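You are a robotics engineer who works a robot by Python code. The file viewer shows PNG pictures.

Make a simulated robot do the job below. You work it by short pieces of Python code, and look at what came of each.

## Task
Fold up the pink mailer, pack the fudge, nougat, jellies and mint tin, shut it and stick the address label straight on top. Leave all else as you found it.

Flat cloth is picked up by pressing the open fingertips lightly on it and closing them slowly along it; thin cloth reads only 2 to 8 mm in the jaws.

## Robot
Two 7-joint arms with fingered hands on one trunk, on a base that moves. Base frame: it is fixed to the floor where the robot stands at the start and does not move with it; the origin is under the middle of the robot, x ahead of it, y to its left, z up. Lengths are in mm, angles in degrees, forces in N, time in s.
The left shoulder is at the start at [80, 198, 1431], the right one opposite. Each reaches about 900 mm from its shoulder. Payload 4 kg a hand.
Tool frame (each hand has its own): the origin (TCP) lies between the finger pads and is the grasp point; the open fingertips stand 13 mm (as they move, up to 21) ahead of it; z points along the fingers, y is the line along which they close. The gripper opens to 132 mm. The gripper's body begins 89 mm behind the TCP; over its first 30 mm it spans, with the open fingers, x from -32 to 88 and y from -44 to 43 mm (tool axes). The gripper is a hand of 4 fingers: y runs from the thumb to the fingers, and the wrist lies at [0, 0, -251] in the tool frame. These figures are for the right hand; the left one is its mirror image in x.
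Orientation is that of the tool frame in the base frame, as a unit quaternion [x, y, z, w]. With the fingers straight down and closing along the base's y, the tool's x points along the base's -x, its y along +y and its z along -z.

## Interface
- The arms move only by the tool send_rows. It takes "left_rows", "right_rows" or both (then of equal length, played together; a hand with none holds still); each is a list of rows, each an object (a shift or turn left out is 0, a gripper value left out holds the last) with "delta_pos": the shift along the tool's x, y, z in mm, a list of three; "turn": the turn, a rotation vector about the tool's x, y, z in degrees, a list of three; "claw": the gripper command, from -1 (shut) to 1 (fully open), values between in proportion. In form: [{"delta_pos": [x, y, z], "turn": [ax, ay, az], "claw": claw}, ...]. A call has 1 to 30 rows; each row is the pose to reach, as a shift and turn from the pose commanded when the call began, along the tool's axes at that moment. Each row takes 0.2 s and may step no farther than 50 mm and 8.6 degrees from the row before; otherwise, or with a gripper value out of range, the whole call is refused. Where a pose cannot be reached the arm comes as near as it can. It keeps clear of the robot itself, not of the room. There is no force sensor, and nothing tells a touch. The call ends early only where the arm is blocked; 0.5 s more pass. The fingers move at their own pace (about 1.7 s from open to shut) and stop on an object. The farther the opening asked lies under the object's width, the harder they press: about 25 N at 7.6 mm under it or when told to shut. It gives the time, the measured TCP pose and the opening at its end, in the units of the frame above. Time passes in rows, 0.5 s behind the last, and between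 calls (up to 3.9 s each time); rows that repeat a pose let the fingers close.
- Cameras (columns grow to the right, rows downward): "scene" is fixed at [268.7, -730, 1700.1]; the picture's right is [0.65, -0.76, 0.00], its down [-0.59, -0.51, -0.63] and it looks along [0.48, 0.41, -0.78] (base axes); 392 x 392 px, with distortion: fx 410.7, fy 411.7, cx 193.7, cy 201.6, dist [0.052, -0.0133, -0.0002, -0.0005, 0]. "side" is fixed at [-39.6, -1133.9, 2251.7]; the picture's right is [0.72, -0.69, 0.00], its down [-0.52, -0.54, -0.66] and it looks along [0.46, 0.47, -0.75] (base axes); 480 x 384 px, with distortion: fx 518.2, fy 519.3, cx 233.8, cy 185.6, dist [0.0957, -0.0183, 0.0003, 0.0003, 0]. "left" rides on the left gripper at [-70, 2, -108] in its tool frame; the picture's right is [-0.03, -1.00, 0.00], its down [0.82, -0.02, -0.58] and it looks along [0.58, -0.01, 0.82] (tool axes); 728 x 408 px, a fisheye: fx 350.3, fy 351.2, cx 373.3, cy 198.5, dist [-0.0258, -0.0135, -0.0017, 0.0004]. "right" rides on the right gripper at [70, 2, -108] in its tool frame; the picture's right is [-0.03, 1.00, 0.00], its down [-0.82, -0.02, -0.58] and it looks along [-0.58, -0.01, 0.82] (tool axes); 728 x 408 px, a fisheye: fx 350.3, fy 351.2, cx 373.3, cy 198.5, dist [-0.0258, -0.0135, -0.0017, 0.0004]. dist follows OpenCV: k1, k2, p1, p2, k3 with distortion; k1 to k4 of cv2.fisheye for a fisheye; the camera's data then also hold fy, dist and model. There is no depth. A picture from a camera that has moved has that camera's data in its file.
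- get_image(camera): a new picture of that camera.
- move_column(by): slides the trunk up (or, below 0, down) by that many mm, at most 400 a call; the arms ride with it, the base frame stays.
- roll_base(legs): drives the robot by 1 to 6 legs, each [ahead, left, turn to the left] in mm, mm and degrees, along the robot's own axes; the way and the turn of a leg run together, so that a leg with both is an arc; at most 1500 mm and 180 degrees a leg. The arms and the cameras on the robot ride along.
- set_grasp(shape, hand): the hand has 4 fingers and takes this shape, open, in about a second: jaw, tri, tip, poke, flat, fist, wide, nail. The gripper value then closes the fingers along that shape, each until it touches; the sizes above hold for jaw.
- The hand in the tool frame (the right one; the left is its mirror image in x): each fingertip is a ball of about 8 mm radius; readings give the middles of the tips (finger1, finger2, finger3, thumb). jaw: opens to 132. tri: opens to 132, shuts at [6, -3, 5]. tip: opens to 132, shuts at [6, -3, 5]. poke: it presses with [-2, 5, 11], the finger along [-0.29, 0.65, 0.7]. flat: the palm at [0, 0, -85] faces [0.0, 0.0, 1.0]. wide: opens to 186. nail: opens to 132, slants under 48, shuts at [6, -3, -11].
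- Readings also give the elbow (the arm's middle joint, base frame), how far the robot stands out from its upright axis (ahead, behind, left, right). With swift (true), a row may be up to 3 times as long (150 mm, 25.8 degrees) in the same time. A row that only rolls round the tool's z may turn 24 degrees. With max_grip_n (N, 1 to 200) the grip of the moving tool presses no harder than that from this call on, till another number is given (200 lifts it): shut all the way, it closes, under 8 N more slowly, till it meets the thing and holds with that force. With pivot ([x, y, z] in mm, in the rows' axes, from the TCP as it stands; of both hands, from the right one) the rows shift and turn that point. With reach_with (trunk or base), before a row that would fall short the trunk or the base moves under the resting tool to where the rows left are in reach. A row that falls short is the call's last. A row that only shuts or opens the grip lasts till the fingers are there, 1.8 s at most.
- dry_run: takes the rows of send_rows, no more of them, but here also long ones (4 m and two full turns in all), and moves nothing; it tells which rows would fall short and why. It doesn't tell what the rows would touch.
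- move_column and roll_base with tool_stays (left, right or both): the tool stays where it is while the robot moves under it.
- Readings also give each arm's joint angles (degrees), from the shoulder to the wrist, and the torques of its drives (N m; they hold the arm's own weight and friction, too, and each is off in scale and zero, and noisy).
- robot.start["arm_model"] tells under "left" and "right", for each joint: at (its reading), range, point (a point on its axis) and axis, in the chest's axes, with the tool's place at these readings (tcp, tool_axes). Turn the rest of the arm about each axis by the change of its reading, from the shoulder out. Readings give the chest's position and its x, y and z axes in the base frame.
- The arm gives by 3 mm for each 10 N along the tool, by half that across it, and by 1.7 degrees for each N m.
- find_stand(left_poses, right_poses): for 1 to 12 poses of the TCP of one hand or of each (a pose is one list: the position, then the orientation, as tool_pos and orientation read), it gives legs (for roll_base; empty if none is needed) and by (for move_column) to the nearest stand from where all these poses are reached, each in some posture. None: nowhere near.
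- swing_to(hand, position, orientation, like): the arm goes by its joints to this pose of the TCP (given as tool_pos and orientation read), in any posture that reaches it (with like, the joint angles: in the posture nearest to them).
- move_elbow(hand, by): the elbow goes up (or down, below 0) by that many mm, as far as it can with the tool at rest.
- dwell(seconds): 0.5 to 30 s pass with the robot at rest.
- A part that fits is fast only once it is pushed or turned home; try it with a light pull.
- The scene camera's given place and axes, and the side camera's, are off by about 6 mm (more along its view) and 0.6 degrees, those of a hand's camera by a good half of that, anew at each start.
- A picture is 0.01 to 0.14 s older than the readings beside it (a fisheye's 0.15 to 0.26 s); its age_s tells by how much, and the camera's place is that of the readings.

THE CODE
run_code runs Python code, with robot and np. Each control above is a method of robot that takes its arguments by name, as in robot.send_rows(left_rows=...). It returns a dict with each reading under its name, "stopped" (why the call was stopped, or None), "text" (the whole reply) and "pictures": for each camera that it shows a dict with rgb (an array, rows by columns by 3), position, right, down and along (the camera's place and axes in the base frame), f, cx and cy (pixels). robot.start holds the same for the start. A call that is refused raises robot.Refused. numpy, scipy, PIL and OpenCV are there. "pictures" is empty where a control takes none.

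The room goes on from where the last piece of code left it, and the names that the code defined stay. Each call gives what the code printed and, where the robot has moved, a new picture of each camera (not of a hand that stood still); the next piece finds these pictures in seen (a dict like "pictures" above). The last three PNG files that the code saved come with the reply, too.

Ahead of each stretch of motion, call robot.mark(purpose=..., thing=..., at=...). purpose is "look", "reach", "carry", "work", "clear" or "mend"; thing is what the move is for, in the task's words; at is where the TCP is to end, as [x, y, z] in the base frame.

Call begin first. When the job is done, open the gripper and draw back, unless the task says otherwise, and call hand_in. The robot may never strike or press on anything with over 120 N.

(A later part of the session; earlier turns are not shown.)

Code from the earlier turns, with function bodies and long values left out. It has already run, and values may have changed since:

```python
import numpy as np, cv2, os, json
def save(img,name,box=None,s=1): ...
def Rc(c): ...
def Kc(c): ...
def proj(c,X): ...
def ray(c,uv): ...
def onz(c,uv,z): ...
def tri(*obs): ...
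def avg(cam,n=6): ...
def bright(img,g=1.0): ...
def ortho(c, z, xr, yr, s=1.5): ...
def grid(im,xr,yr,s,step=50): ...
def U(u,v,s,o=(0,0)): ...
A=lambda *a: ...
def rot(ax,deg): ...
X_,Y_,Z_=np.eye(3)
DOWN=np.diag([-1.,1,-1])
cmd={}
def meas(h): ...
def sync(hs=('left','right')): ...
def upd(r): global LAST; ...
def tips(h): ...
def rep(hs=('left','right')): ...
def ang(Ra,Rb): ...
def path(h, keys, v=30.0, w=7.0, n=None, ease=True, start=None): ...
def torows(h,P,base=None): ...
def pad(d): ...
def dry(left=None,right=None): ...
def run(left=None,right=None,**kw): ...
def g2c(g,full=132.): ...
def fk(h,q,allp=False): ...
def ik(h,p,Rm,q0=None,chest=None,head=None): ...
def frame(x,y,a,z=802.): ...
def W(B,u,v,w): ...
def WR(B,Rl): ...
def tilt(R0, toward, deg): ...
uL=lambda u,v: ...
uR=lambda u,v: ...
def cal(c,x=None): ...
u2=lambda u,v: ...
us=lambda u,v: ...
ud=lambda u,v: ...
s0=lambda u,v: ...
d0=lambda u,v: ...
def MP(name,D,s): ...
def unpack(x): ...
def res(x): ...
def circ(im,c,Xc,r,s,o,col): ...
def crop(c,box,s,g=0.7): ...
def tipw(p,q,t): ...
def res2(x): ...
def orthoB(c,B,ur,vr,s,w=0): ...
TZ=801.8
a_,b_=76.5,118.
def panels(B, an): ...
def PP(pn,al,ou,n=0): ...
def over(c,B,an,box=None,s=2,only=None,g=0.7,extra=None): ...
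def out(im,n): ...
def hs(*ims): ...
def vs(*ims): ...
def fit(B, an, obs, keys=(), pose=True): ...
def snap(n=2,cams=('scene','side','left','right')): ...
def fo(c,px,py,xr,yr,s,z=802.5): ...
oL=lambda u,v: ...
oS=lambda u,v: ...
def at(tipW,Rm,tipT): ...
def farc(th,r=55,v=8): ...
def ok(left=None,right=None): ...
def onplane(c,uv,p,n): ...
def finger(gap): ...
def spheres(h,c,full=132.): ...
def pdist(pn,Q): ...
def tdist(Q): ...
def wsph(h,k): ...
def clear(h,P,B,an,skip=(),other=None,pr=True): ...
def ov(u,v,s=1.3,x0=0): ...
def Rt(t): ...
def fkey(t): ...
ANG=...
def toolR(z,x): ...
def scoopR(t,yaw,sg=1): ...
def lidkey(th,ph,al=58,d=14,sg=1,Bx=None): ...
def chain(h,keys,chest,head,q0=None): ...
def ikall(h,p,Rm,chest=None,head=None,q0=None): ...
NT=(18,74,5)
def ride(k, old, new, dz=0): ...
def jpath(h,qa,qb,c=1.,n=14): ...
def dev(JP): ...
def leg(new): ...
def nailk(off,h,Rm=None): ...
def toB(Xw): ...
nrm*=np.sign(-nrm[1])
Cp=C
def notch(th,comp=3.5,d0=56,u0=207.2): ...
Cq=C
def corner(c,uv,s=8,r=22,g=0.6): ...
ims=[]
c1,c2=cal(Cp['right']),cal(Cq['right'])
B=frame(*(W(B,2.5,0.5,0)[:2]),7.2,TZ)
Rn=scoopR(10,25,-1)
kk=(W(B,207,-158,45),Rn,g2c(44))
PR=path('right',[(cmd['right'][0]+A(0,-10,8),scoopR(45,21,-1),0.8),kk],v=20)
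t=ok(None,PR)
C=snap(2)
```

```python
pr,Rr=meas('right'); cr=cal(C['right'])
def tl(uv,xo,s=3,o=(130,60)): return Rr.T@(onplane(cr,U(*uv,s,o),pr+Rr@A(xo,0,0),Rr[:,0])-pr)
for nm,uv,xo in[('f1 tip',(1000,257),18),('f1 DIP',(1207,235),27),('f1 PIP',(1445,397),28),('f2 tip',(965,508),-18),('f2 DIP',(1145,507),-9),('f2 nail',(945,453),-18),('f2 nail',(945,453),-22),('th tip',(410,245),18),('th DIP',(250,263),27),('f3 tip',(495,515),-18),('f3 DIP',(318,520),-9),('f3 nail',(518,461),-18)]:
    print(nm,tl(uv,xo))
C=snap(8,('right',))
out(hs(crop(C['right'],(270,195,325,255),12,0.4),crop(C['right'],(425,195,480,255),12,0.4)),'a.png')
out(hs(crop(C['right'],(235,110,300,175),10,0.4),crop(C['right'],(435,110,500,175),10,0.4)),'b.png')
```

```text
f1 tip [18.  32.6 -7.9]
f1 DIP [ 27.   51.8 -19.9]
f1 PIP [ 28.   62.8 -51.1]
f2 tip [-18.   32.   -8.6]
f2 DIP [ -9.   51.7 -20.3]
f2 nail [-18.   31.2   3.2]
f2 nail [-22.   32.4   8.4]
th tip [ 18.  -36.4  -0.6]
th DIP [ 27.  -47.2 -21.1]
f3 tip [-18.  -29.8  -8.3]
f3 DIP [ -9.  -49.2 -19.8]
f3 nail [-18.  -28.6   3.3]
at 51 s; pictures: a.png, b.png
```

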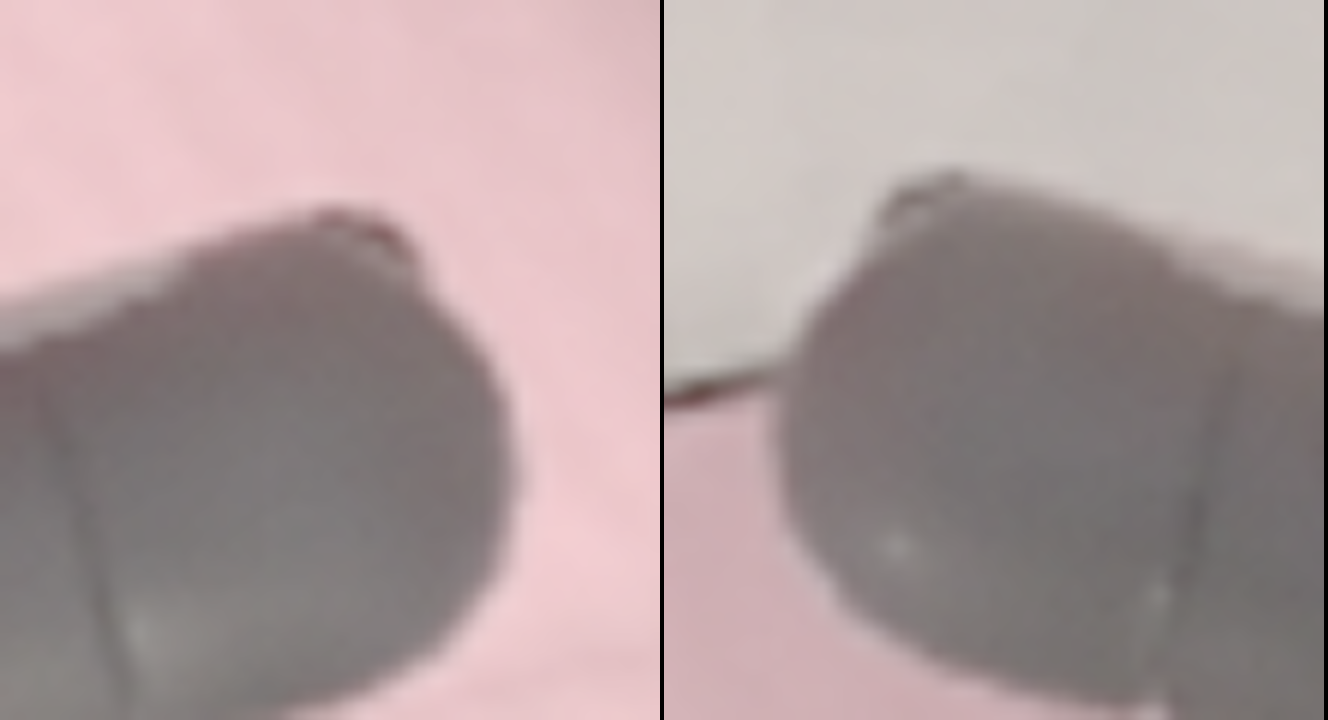

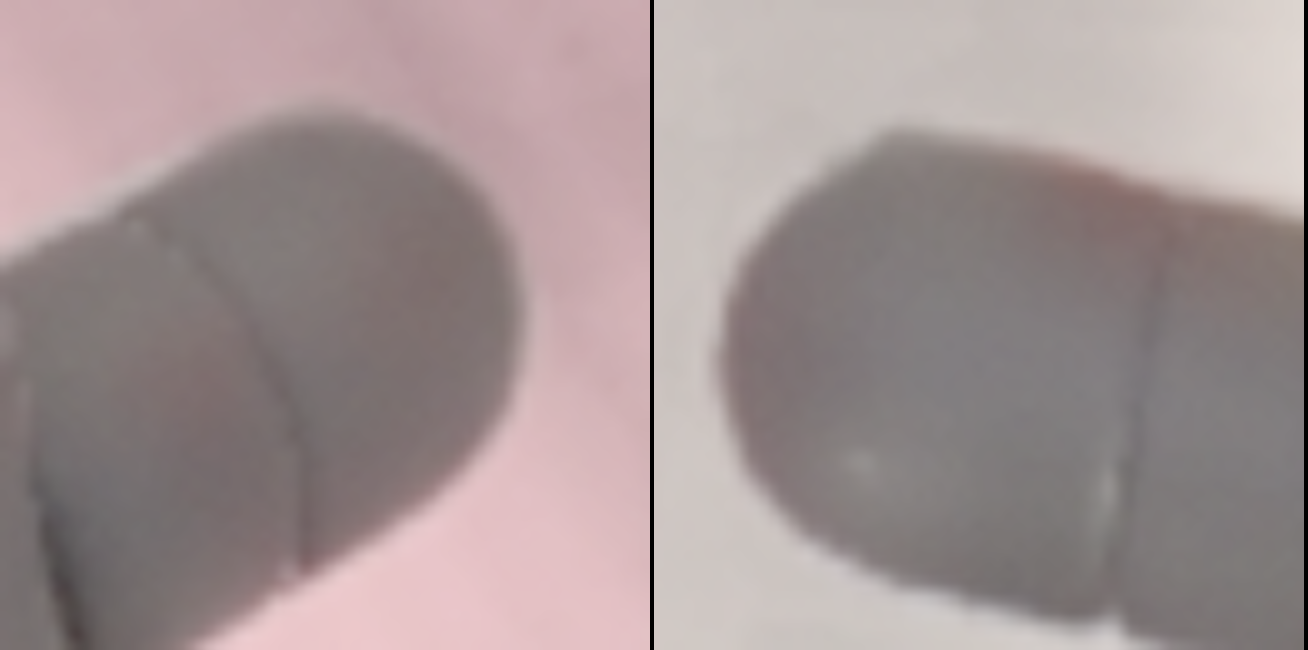

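```python
cr=cal(C['right'])
ED=np.array([toB(onz(cr,U(*p,3,(130,60)),TZ)) for p in[(819,152),(815,250),(800,360)]]); print(ED)
E0=toB(W(frame(530.1,-358.1,7.2,TZ),207.2,-163.5,0)); print(E0)
sync(['right'])
Rn=scoopR(13,25,-1); NT2=(17.5,27.5,-11.5)
def nk(off,h): q=E0+nrm*off; return (at(W(B,q[0],q[1],-2.5+h),Rn,NT2),Rn,g2c(44))
PR=path('right',[nk(17,18)],v=15)+[nk(16,12),nk(15,8),nk(11,7.5),nk(7,7.5),nk(4,7.5),nk(1.5,7.5)]
print(ok(None,PR))
robot.mark(purpose='work',thing="pink mailer's lid flap",at=PR[-1][0].round().tolist())
run(right=PR); rep(); T=toB(tips('right')); print(T,(T[0]-E0)@nrm)
C=snap(3)
out(over(C['right'],B,ANG,(330,60,560,280),5,only=('DR','BR'),g=0.5),'a.png')
```

```text
[[ 212.7 -168.9    0. ]
 [ 197.4 -161.1    0. ]
 [ 178.9 -149.8    0. ]]
[ 204.7 -164.     0. ]
every row is in reach
left p [ 509.4 -349.1  821.6] err [0.5 1.6 4.9] rot err [ 0.  -0.2 -0. ] gap 131.3 jaw q [ -37.9   -2.8    0.4  116.6  132.8  115.  -105.6] tq [0.62, 3.15, 1.97, 1.02, 0.8, 0.34, 0.14]
   tips(tool) [[-17.7, 73.6, 4.6], [18.1, 73.9, 5.2], [18.2, -74.0, 4.8], [-17.2, -74.4, 4.3]]
right p [ 746.7 -463.9  803.4] err [-1.3 -1.5  1.6] rot err [-0.2 -0.1 -0. ] gap 43.6 nail q [   6.     9.    46.9   37.1   43.3 -103.9  154.4] tq [0.13, 13.62, 11.03, 6.73, 0.61, 0.61, -0.1]
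   tips(tool) [[18.3, 30.8, -11.1], [-17.4, 30.3, -11.0], [-17.9, -30.0, -10.1], [17.8, -29.7, -11.3]]
clock 53.2 base [107.6, -480.7, 20.3] chest [110.8, -480.1, 1299.4]
[[ 201.9 -169.8    5.7]
 [ 169.8 -154.2    5.5]
 [ 194.3 -100.5   18. ]
 [ 226.4 -116.2   19.3]] 6.413379235629076
at 53 s; pictures: scene, right, side, a.png
```

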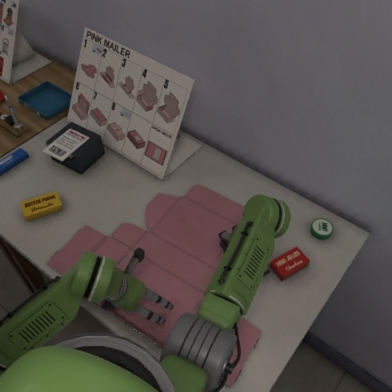

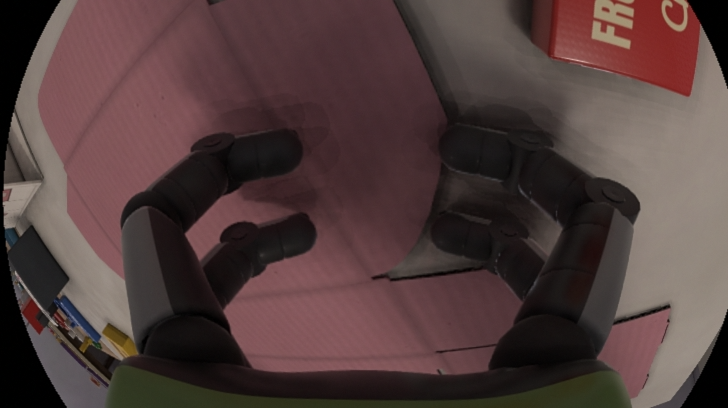

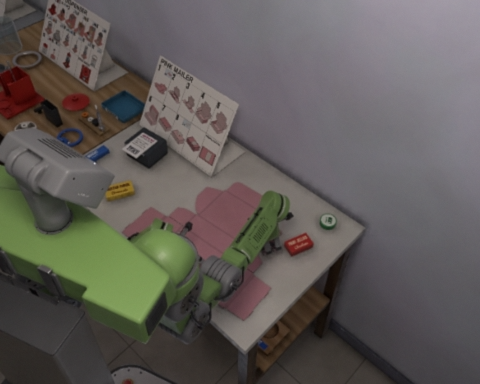

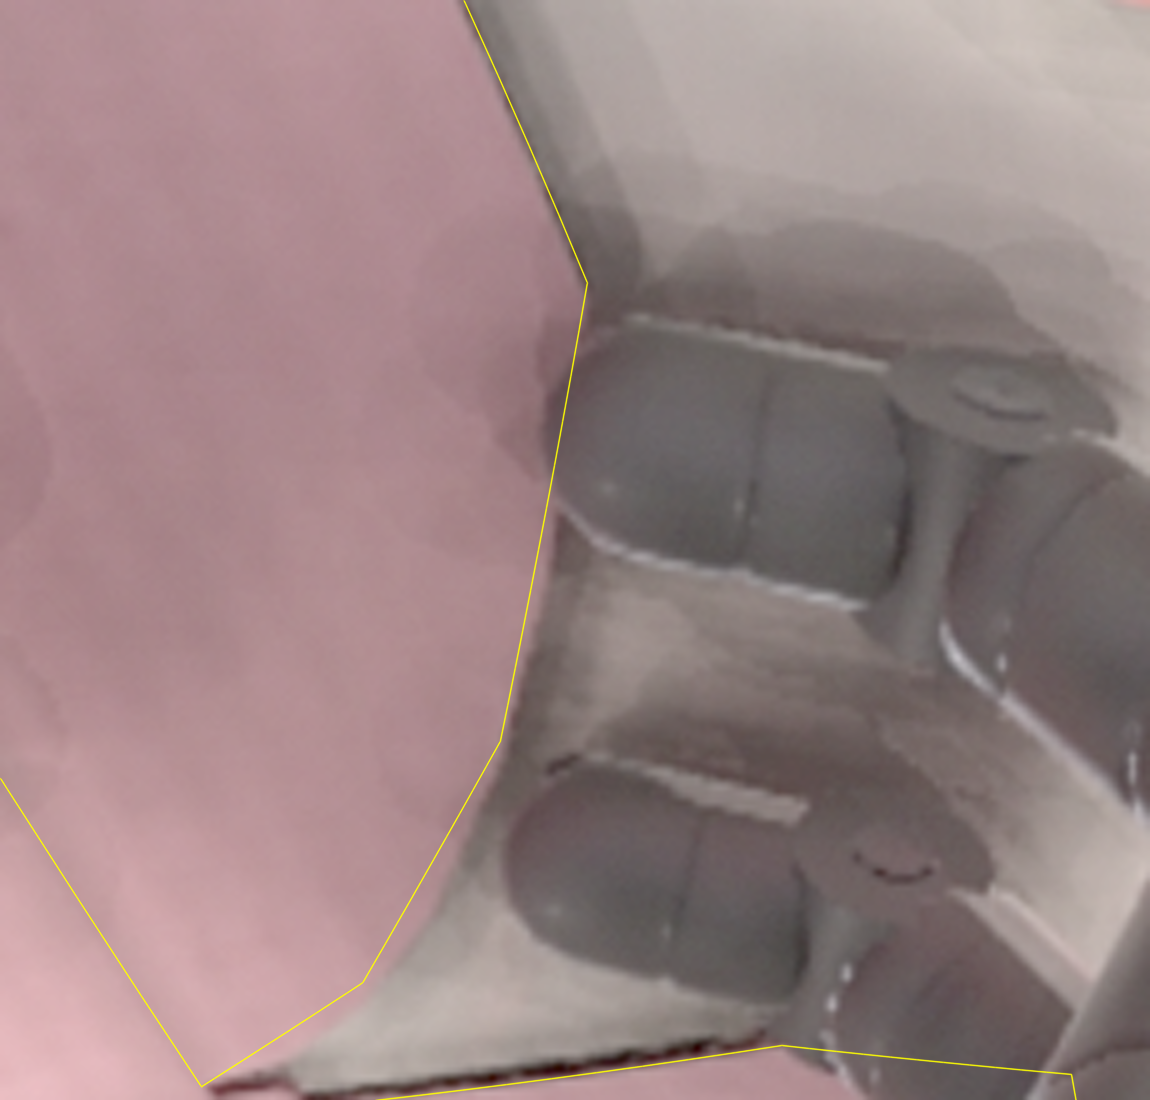

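```python
NT2=(18,30.5,-11.2); d0=-107.5-E0[1]
def notch(th,comp=4.):
    t=np.radians(th); e=A(E0[0],-107.5-d0*np.cos(t),d0*np.sin(t))
    q=e+nrm*6+A(0,0,5.2)+comp*A(-nrm[0],-nrm[1]*np.cos(t),nrm[1]*np.sin(t))
    return (at(W(B,*q),Rn,NT2),Rn,g2c(44))
PR=[notch(t) for t in(0,2,6,11,17)]
robot.mark(purpose='work',thing="pink mailer's lid flap",at=PR[-1][0].round().tolist())
run(right=PR); rep(); T=toB(tips('right')); print(T)
C=snap(2)
out(over(C['right'],B,{**ANG,'DR':16},(250,20,560,300),4,only=('DR','BR'),g=0.5),'a.png')
```

```text
left p [ 509.8 -349.7  822.3] err [0.9 1.  5.6] rot err [-0.  -0.1  0.3] gap 131.7 jaw q [ -38.    -2.8    0.4  116.5  132.5  115.1 -105.4] tq [0.72, 2.15, 1.75, 1.16, 0.83, 0.4, 0.02]
   tips(tool) [[-17.7, 73.6, 4.6], [18.1, 73.9, 5.2], [18.2, -74.0, 4.8], [-17.2, -74.4, 4.3]]
right p [ 746.9 -458.2  818.4] err [-1.  -0.5 -0. ] rot err [-0.1 -0.1 -0. ] gap 43.5 nail q [   5.5    8.2   49.5   37.3   44.5 -106.3  156.4] tq [0.5, 13.68, 11.94, 7.32, 0.42, 0.27, -0.05]
   tips(tool) [[17.7, 28.7, -10.5], [-17.4, 30.3, -11.0], [-17.9, -30.0, -10.1], [17.8, -29.7, -11.3]]
clock 54.7 base [107.6, -480.6, 20.3] chest [110.2, -479.5, 1298.7]
[[ 203.2 -161.9   20.5]
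 [ 170.7 -148.6   20.5]
 [ 195.2  -94.9   33.1]
 [ 227.3 -110.6   34.3]]
at 55 s; pictures: scene, right, side, a.png
```

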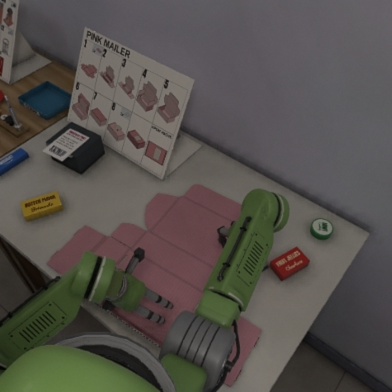

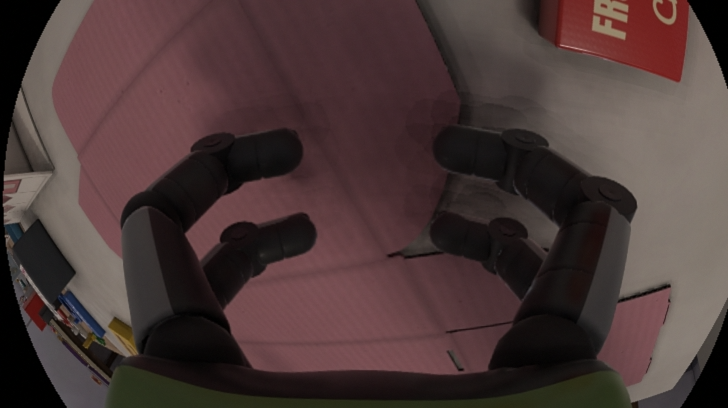

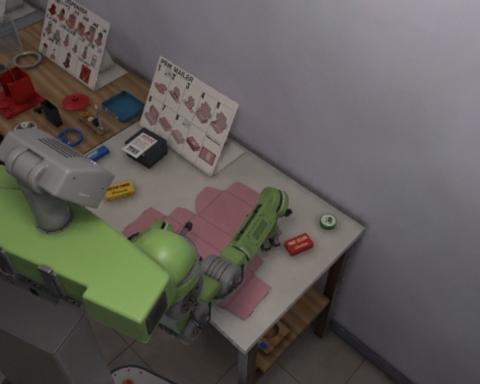

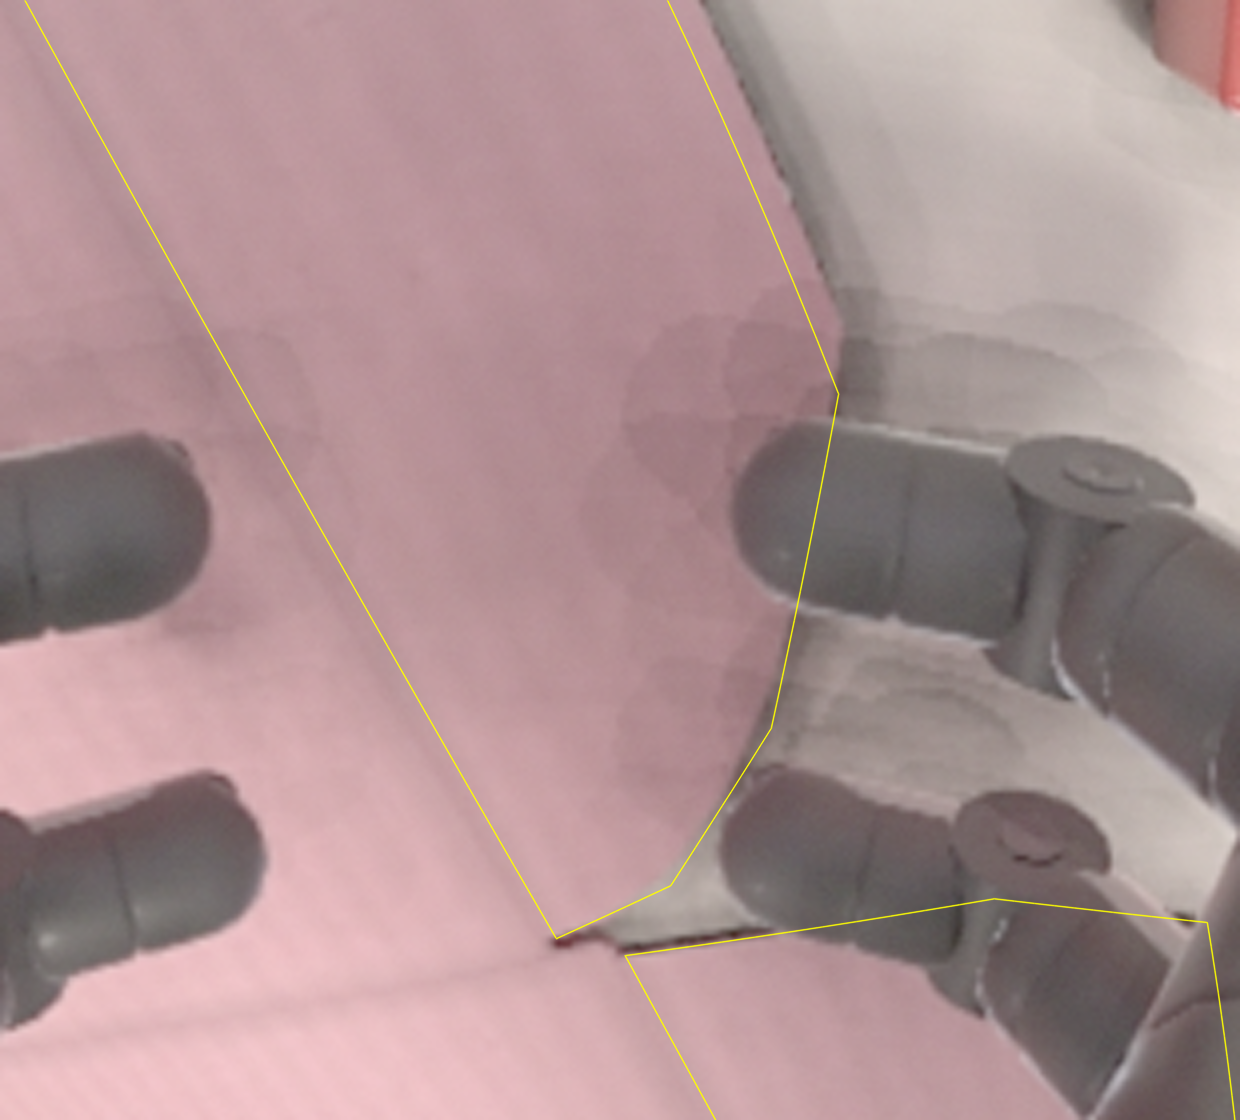

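```python
cr=cal(C['right']); pr,Rr=meas('right')
uvc=U(843,325,4,(250,20))
for th in(0,3,6,9): print(th,proj(cr,PP(panels(B,{**ANG,'DR':th})['DR'],64.8,61)),uvc)
print('notch',toB(onz(cr,U(552,941,4,(250,20)),TZ)))
tl4=lambda uv,xo: tl(uv,xo,4,(250,20))
for nm,uv,xo in[('f1 tip',(825,515),18),('f1 DIP',(1100,475),27),('f2 tip',(790,852),-18),('f2 DIP',(1030,843),-9),('f2 nail a',(745,785),-22),('f2 nail b',(778,765),-14),('f3 tip',(195,855),-18),('f3 nail a',(235,795),-22),('f3 nail b',(212,772),-14),('th nail',(190,458),14)]:
    print(nm,tl4(uv,xo))
out(hs(crop(C['right'],(400,0,500,130),7,0.5),crop(C['right'],(415,195,475,255),14,0.4)),'a.png')
```

```text
0 [464.3 100.5] [460.4 100.9]
3 [464.2 103.4] [460.4 100.9]
6 [463.6 106.5] [460.4 100.9]
9 [462.5 109.8] [460.4 100.9]
notch [ 149.7 -106.8    0. ]
f1 tip [18.  29.1 -8.5]
f1 DIP [ 27.   49.1 -18.4]
f2 tip [-18.   29.2 -10. ]
f2 DIP [ -9.   49.4 -20.4]
f2 nail a [-22.   27.3   5.8]
f2 nail b [-14.   29.   -1.2]
f3 tip [-18.  -29.5  -9. ]
f3 nail a [-22.  -28.2   5.6]
f3 nail b [-14.  -28.5  -0.7]
th nail [ 14.  -29.8  14.6]
at 55 s; pictures: a.png
```

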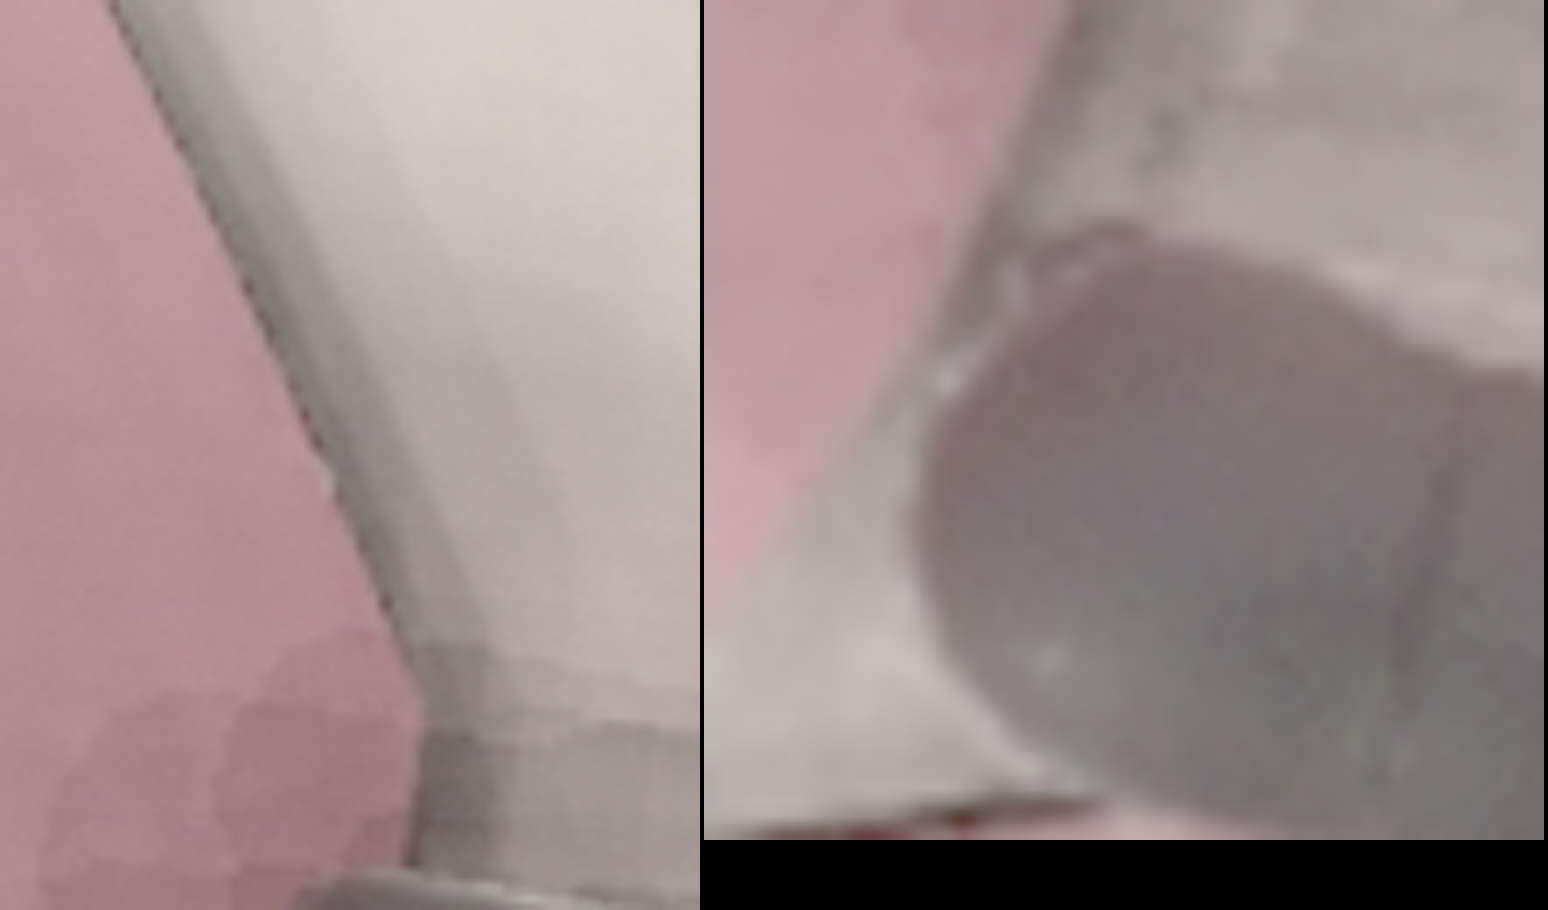

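```python
sync(['right'])
Rg=scoopR(68,0,-1)
kw=(at(W(B,211,-192,24),Rg,NT),Rg,1.)
PR=path('right',[(cmd['right'][0]+A(-4,-8,38),scoopR(25,20,-1),0.0),(at(W(B,207,-190,42),scoopR(48,10,-1),NT),scoopR(48,10,-1),0.8),kw],v=22)
Rv=WR(B,tilt(DOWN,X_,10))
def lev(ps,r):
    t=np.radians(ps); return (at(W(B,-a_-r*np.cos(t)+8*np.sin(t),10,r*np.sin(t)+8*np.cos(t)),Rv,(18,0,5)),Rv)
PL=path('left',[(cmd['left'][0]+A(-8,0,25),WR(B,tilt(DOWN,X_,18))),lev(82,56)],n=len(PR))
PL2=path('left',[lev(ps,np.interp(ps,[30,73],[48,56])) for ps in range(75,34,-5)],v=8,start=PL[-1])
print(ok(PL+PL2,PR)); clear('right',PR,B,ANG); clear('left',PL,B,ANG)
JC=np.array([[787,-531],[864,-558],[846,-604],[769,-578.]])
def jdist(h,P):
    o=[]
    for k in P:
        Q,r=wsph(h,k); e=np.array([max(0,-cv2.pointPolygonTest(JC.astype(np.float32),(float(x),float(y)),True)) for x,y,_ in Q])
        o.append(round((np.hypot(e,np.maximum(0,Q[:,2]-826))-r).min()))
    print('jellies',o)
jdist('right',PR)
```

```text
every row is in reach
right DR:1 DR:13 DR:26 DR:36 DR:44 DR:46 table:40 table:33 table:27 table:21 table:19
left base:-3 base:3 base:10 base:17 base:23 F:25 F:23 F:19 F:14 F:10 F:9
jellies [37, 38, 36, 35, 35, 33, 28, 22, 15, 9, 7]
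at 55 s; pictures: scene, side
```

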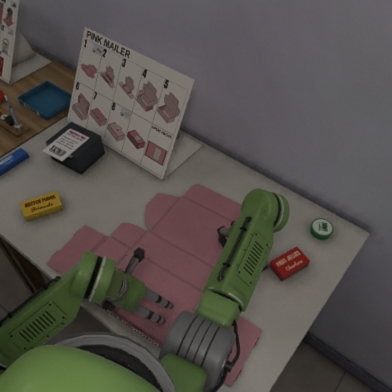

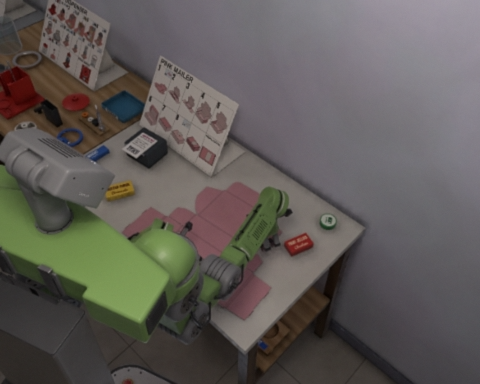

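```python
kw=(at(W(B,205,-188,27),Rg,NT),Rg,1.)
PR=path('right',[(cmd['right'][0]+A(-4,-8,38),scoopR(25,20,-1),0.0),(at(W(B,205,-188,44),scoopR(48,10,-1),NT),scoopR(48,10,-1),0.8),kw],v=22)
PL=path('left',[(cmd['left'][0]+A(-8,0,25),WR(B,tilt(DOWN,X_,18))),lev(82,56)],n=len(PR))
PL2=path('left',[lev(ps,np.interp(ps,[30,73],[48,56])) for ps in range(75,34,-5)],v=8,start=PL[-1])
jdist('right',PR)
robot.mark(purpose='mend',thing="pink mailer: tip it up to get under the lid",at=PL2[-1][0].round().tolist())
if run(PL+PL2,PR): upd(robot.set_grasp(shape='jaw',hand='right'))
rep(); C=snap(2)
out(hs(over(C['left'],B,{**ANG,'F':35},s=1.3),over(C['right'],B,{**ANG,'F':35},s=1.3)),'a.png')
```

```text
jellies [37, 37, 36, 36, 37, 36, 31, 27, 21, 16, 14]
left p [ 437.  -359.6  844.8] err [ 0.1 -0.3  0.3] rot err [ 0.2 -0.2  0.2] gap 132.0 jaw q [ -39.8   -8.6    8.8  120.9  116.5  145.9 -123.8] tq [1.2, 4.51, 4.15, 3.38, 0.25, -0.07, 0.02]
   tips(tool) [[-17.7, 73.6, 4.6], [18.1, 73.9, 5.2], [18.2, -74.0, 4.8], [-17.2, -74.4, 4.3]]
right p [ 740.  -498.4  900.4] err [ 1.3 -0.9  1.1] rot err [ 0.1 -0.1  0.1] gap 131.4 jaw q [  30.4   24.1   35.8   18.2  109.1 -126.1  116.7] tq [0.82, 15.27, 11.25, 6.33, 1.12, 0.44, -0.12]
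   tips(tool) [[18.7, 73.5, 4.7], [-18.3, 73.8, 5.4], [-17.9, -73.7, 5.3], [17.7, -73.6, 4.5]]
clock 60.3 base [107.6, -480.7, 20.3] chest [112.4, -481.2, 1300.5]
at 60 s; pictures: scene, right, left, side, a.png
```

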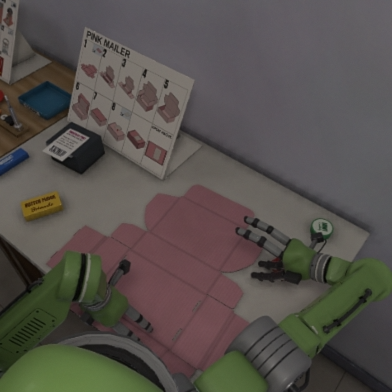

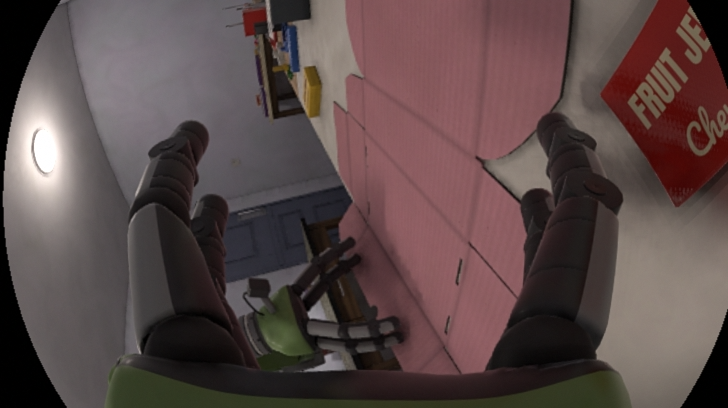

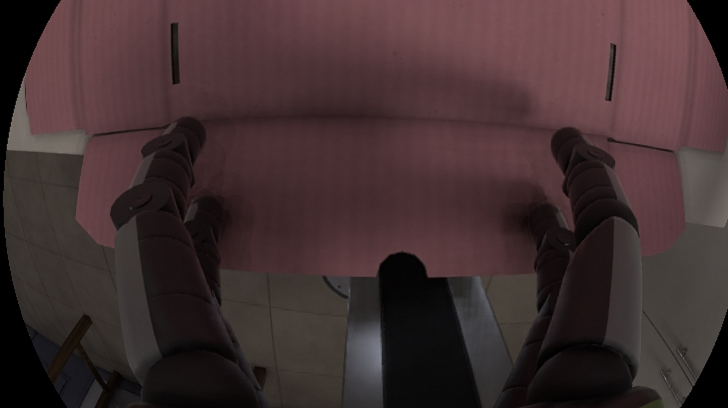

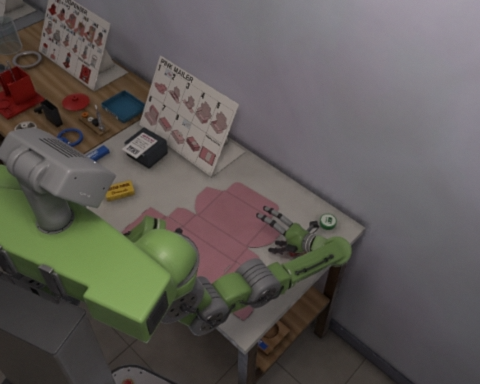

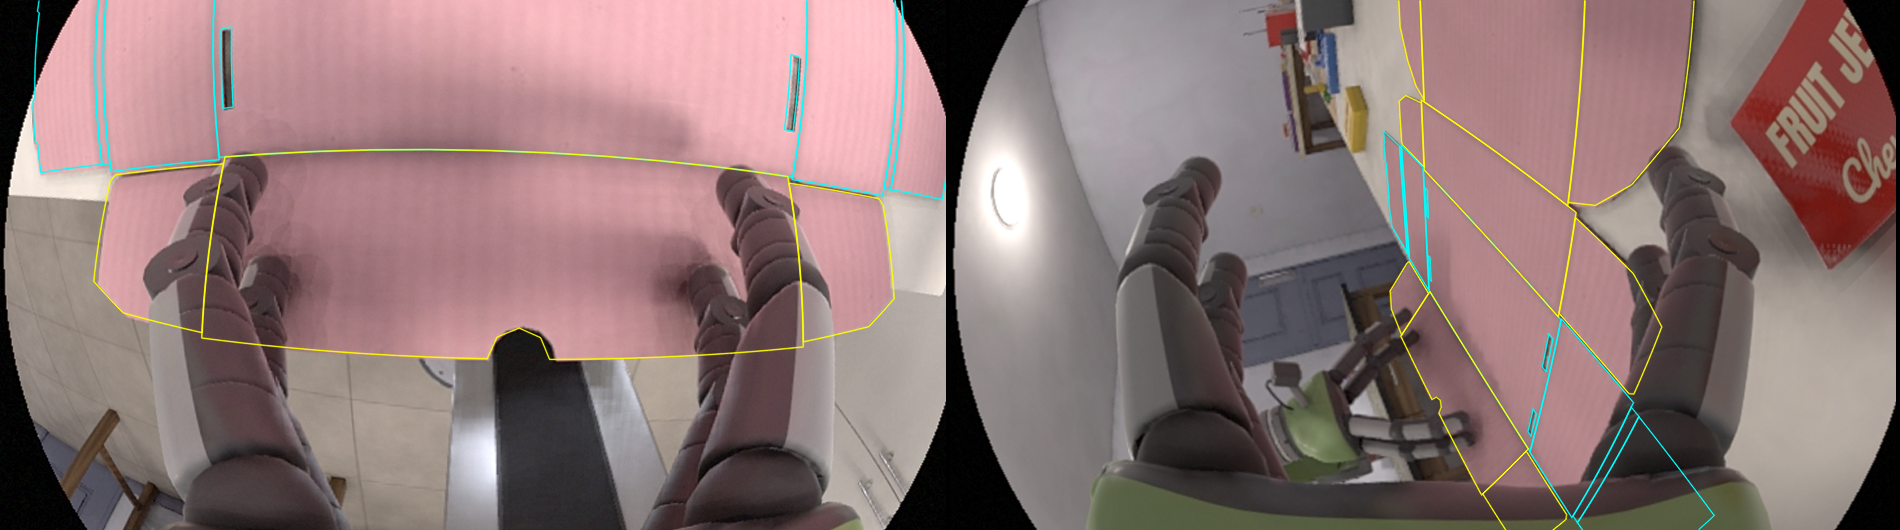

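```python
sync()
Rk=WR(B,tilt(DOWN,X_,20))
def hook(Bx,u=-67.,w=10.,lean=20): 
    Rm=WR(Bx,tilt(DOWN,X_,lean)); return (at(W(Bx,u,5,w),Rm,(18,0,5)),Rm)
PL=path('left',[lev(55,42),(at(W(B,-70,8,26),WR(B,tilt(DOWN,X_,14)),(18,0,5)),WR(B,tilt(DOWN,X_,14))),hook(B,-62,11,16)],v=12)
print(ok(PL))
robot.mark(purpose='reach',thing="pink mailer's front wall",at=PL[-1][0].round().tolist())
run(PL); rep(['left']); C=snap(2)
out(hs(over(C['left'],B,{**ANG,'F':70},s=1.3),over(C['right'],B,{**ANG,'F':70},(280,160,520,390),3)),'a.png')
```

```text
every row is in reach
left p [ 487.1 -356.8  821.9] err [ 0.9  1.3 -0.7] rot err [-0.1  0.3 -0.4] gap 132.0 jaw q [ -38.2   -3.3    3.2  116.   128.5  126.6 -112.1] tq [1.49, 6.24, 4.78, 4.23, 0.17, -0.32, 0.11]
   tips(tool) [[-17.7, 73.6, 4.6], [18.1, 73.9, 5.2], [18.2, -74.0, 4.8], [-18.9, -73.9, 6.2]]
clock 62.2 base [107.6, -480.7, 20.3] chest [112.5, -481.4, 1300.5]
at 62 s; pictures: scene, left, side, a.png
```

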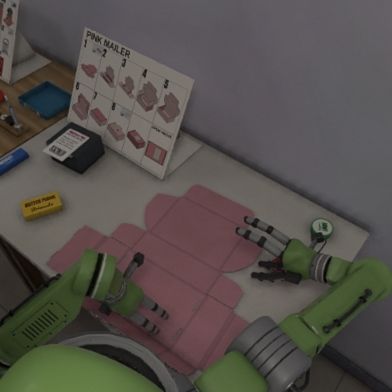

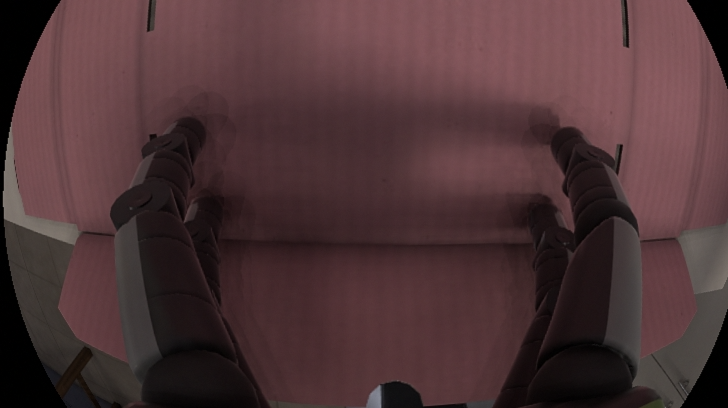

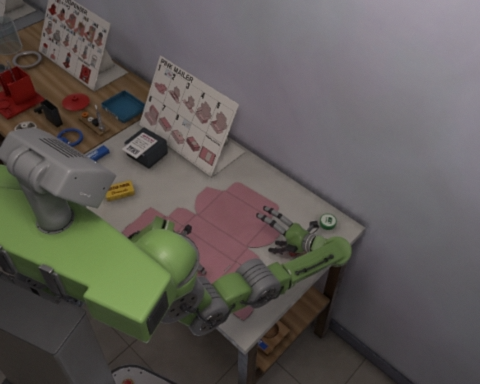

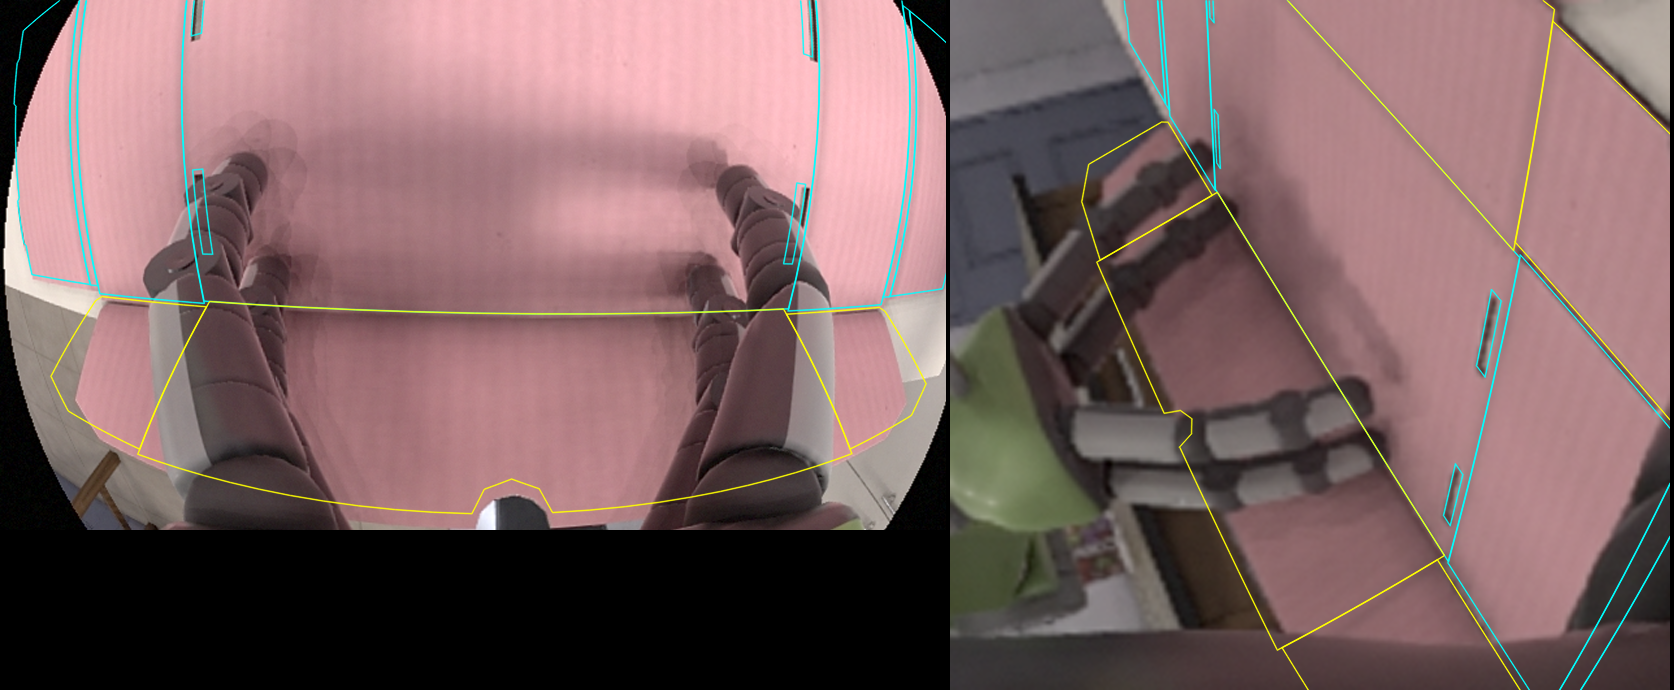

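```python
ANG['F']=52
B1=frame(450,-350,1.7,TZ)
robot.mark(purpose='carry',thing='pink mailer',at=hook(B1,-72,5)[0].round().tolist())
r=upd(robot.roll_base(legs=[leg((5,-480,20))],tool_stays='left')); sync()
PL=path('left',[hook(B,-69,5,18)],v=6)
PL+=path('left',[hook(B1,-73,5,22)],v=12,start=PL[-1])
t=ok(PL); print(t)
if t.startswith('every'): run(PL)
rep(); C=snap(2)
out(hs(over(C['left'],B1,ANG,s=1.3),over(C['right'],B1,ANG,s=1.3)),'a.png')
```

```text
every row is in reach
left p [ 391.  -347.4  820.2] err [-0.7 -0.7  2. ] rot err [ 0.2 -0.1  0.1] gap 131.7 jaw q [ -36.6   -8.1    3.2  118.6  135.8  113.1 -110.4] tq [1.17, 5.14, 3.8, 3.2, 0.17, 0.02, 0.05]
   tips(tool) [[-17.7, 73.6, 4.6], [17.6, 73.0, 6.0], [18.6, -73.6, 4.7], [-18.3, -74.8, 5.7]]
right p [ 639.2 -500.9  901.4] err [-0.5 -0.1  0.5] rot err [ 0.  -0.2  0. ] gap 131.4 jaw q [  30.4   24.1   35.8   18.2  109.1 -126.2  116.7] tq [0.84, 14.73, 11.3, 6.43, 1.05, 0.49, -0.11]
   tips(tool) [[18.7, 73.5, 4.7], [-18.3, 73.8, 5.4], [-17.9, -73.7, 5.3], [17.7, -73.6, 4.5]]
clock 67.6 base [9.4, -479.5, 19.9] chest [10.9, -481.4, 1300.6]
at 68 s; pictures: scene, right, left, side, a.png
```

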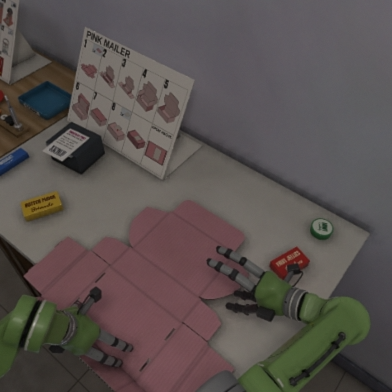

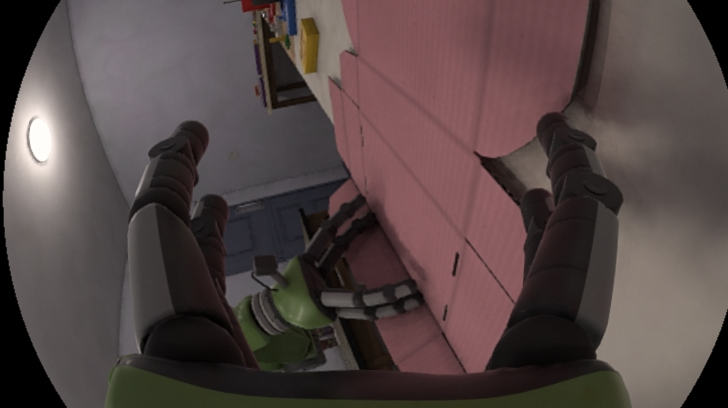

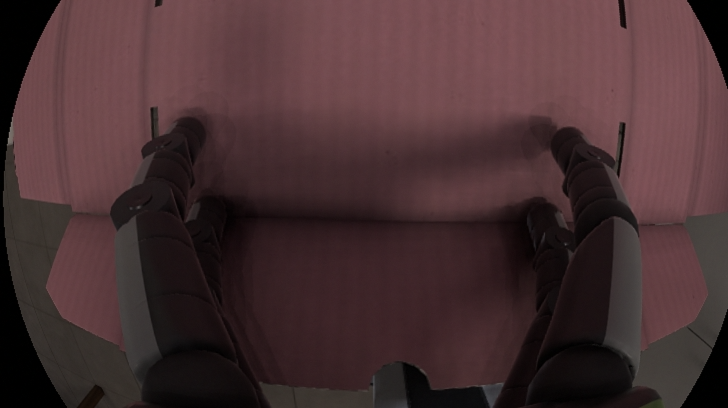

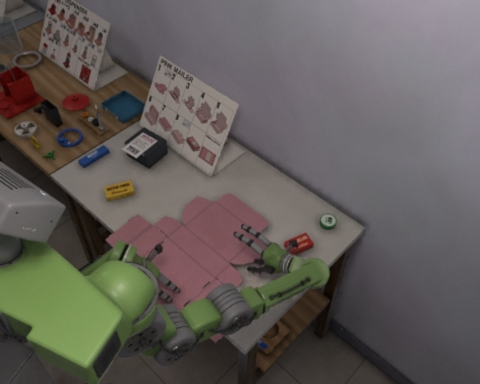

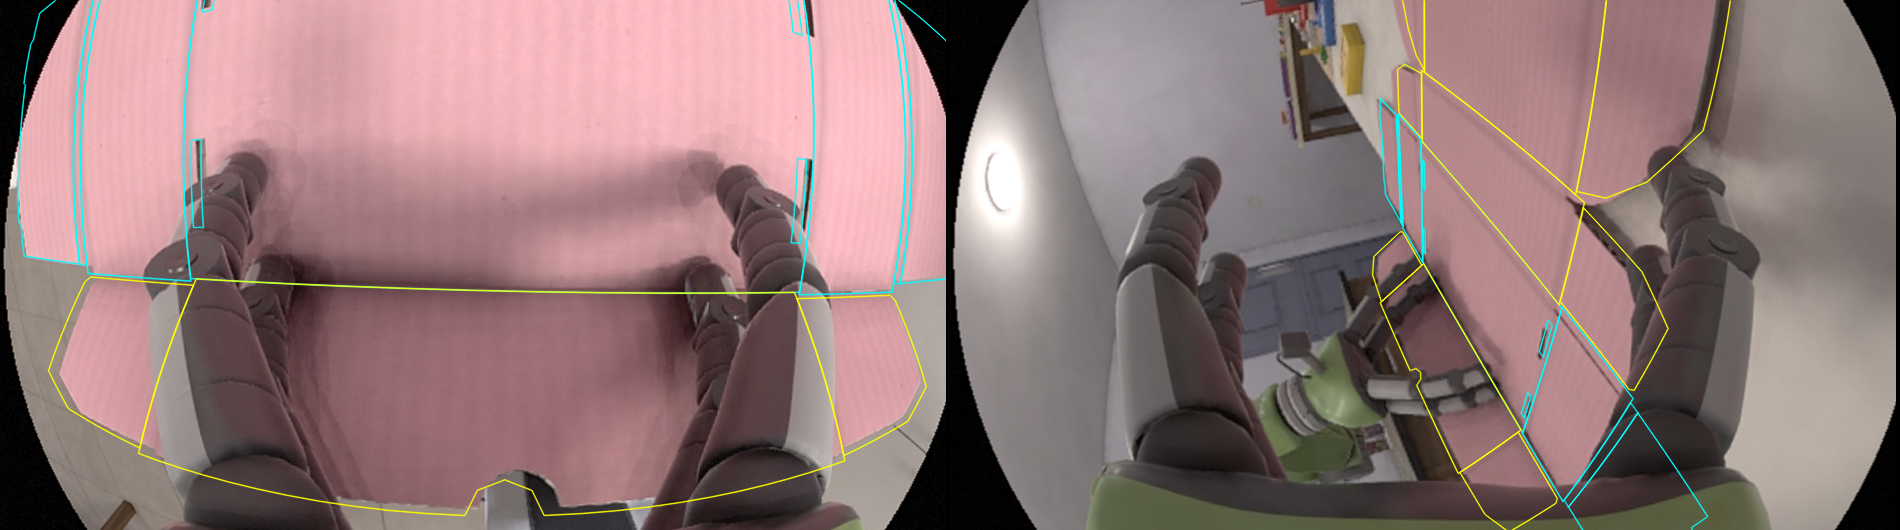

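```python
B=B1; sync(['right'])
Rg=scoopR(68,0,-1)
PR=path('right',[(at(W(B,203,-190,22),Rg,NT),Rg),(at(W(B,200,-190,13),Rg,NT),Rg)],n=3)
PL=[hook(B,-73,5,22)+(1.,)]+path('left',[hook(B,-73.5,-7,22)],n=5)
robot.mark(purpose='work',thing='pink mailer: tip it up',at=PL[-1][0].round().tolist())
run(PL,PR); rep(); C=snap(2)
def tipB(B,be,uf=-28.5):
    Rr=rot(B[1][:,1],-be); pv=W(B,uf,0,-2.5); return (pv+Rr@(B[0]-pv),Rr@B[1])
Bt=tipB(B,17)
out(hs(over(C['right'],Bt,{**ANG,'Bk':-17,'Lid':-8},s=1.7),over(C['scene'],Bt,{**ANG,'Bk':-17,'Lid':-8},(80,170,290,392),3.1)),'a.png')
```

```text
left p [ 390.9 -346.5  806.7] err [-0.3  0.2  0.5] rot err [ 0.3 -0.   0.2] gap 131.7 jaw q [ -36.6   -8.2    2.2  117.5  137.3  110.1 -108.6] tq [0.71, 4.32, 3.98, 3.71, 0.07, -0.14, 0.07]
   tips(tool) [[-17.7, 73.6, 4.6], [17.9, 73.8, 5.5], [18.3, -74.0, 5.1], [-18.9, -74.2, 6.1]]
right p [ 635.7 -511.2  884.5] err [-1.2  0.2 -0.8] rot err [ 0.2  0.3 -0.1] gap 131.4 jaw q [  32.3   17.4   39.    21.7  107.3 -121.6  115.6] tq [0.67, 14.24, 11.32, 6.61, 1.15, 0.44, -0.09]
   tips(tool) [[18.7, 73.5, 4.7], [-18.3, 73.8, 5.4], [-17.9, -73.7, 5.3], [17.7, -73.6, 4.5]]
clock 69.3 base [9.4, -479.5, 19.9] chest [10.7, -481.5, 1300.6]
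at 69 s; pictures: scene, right, left, side, a.png
```

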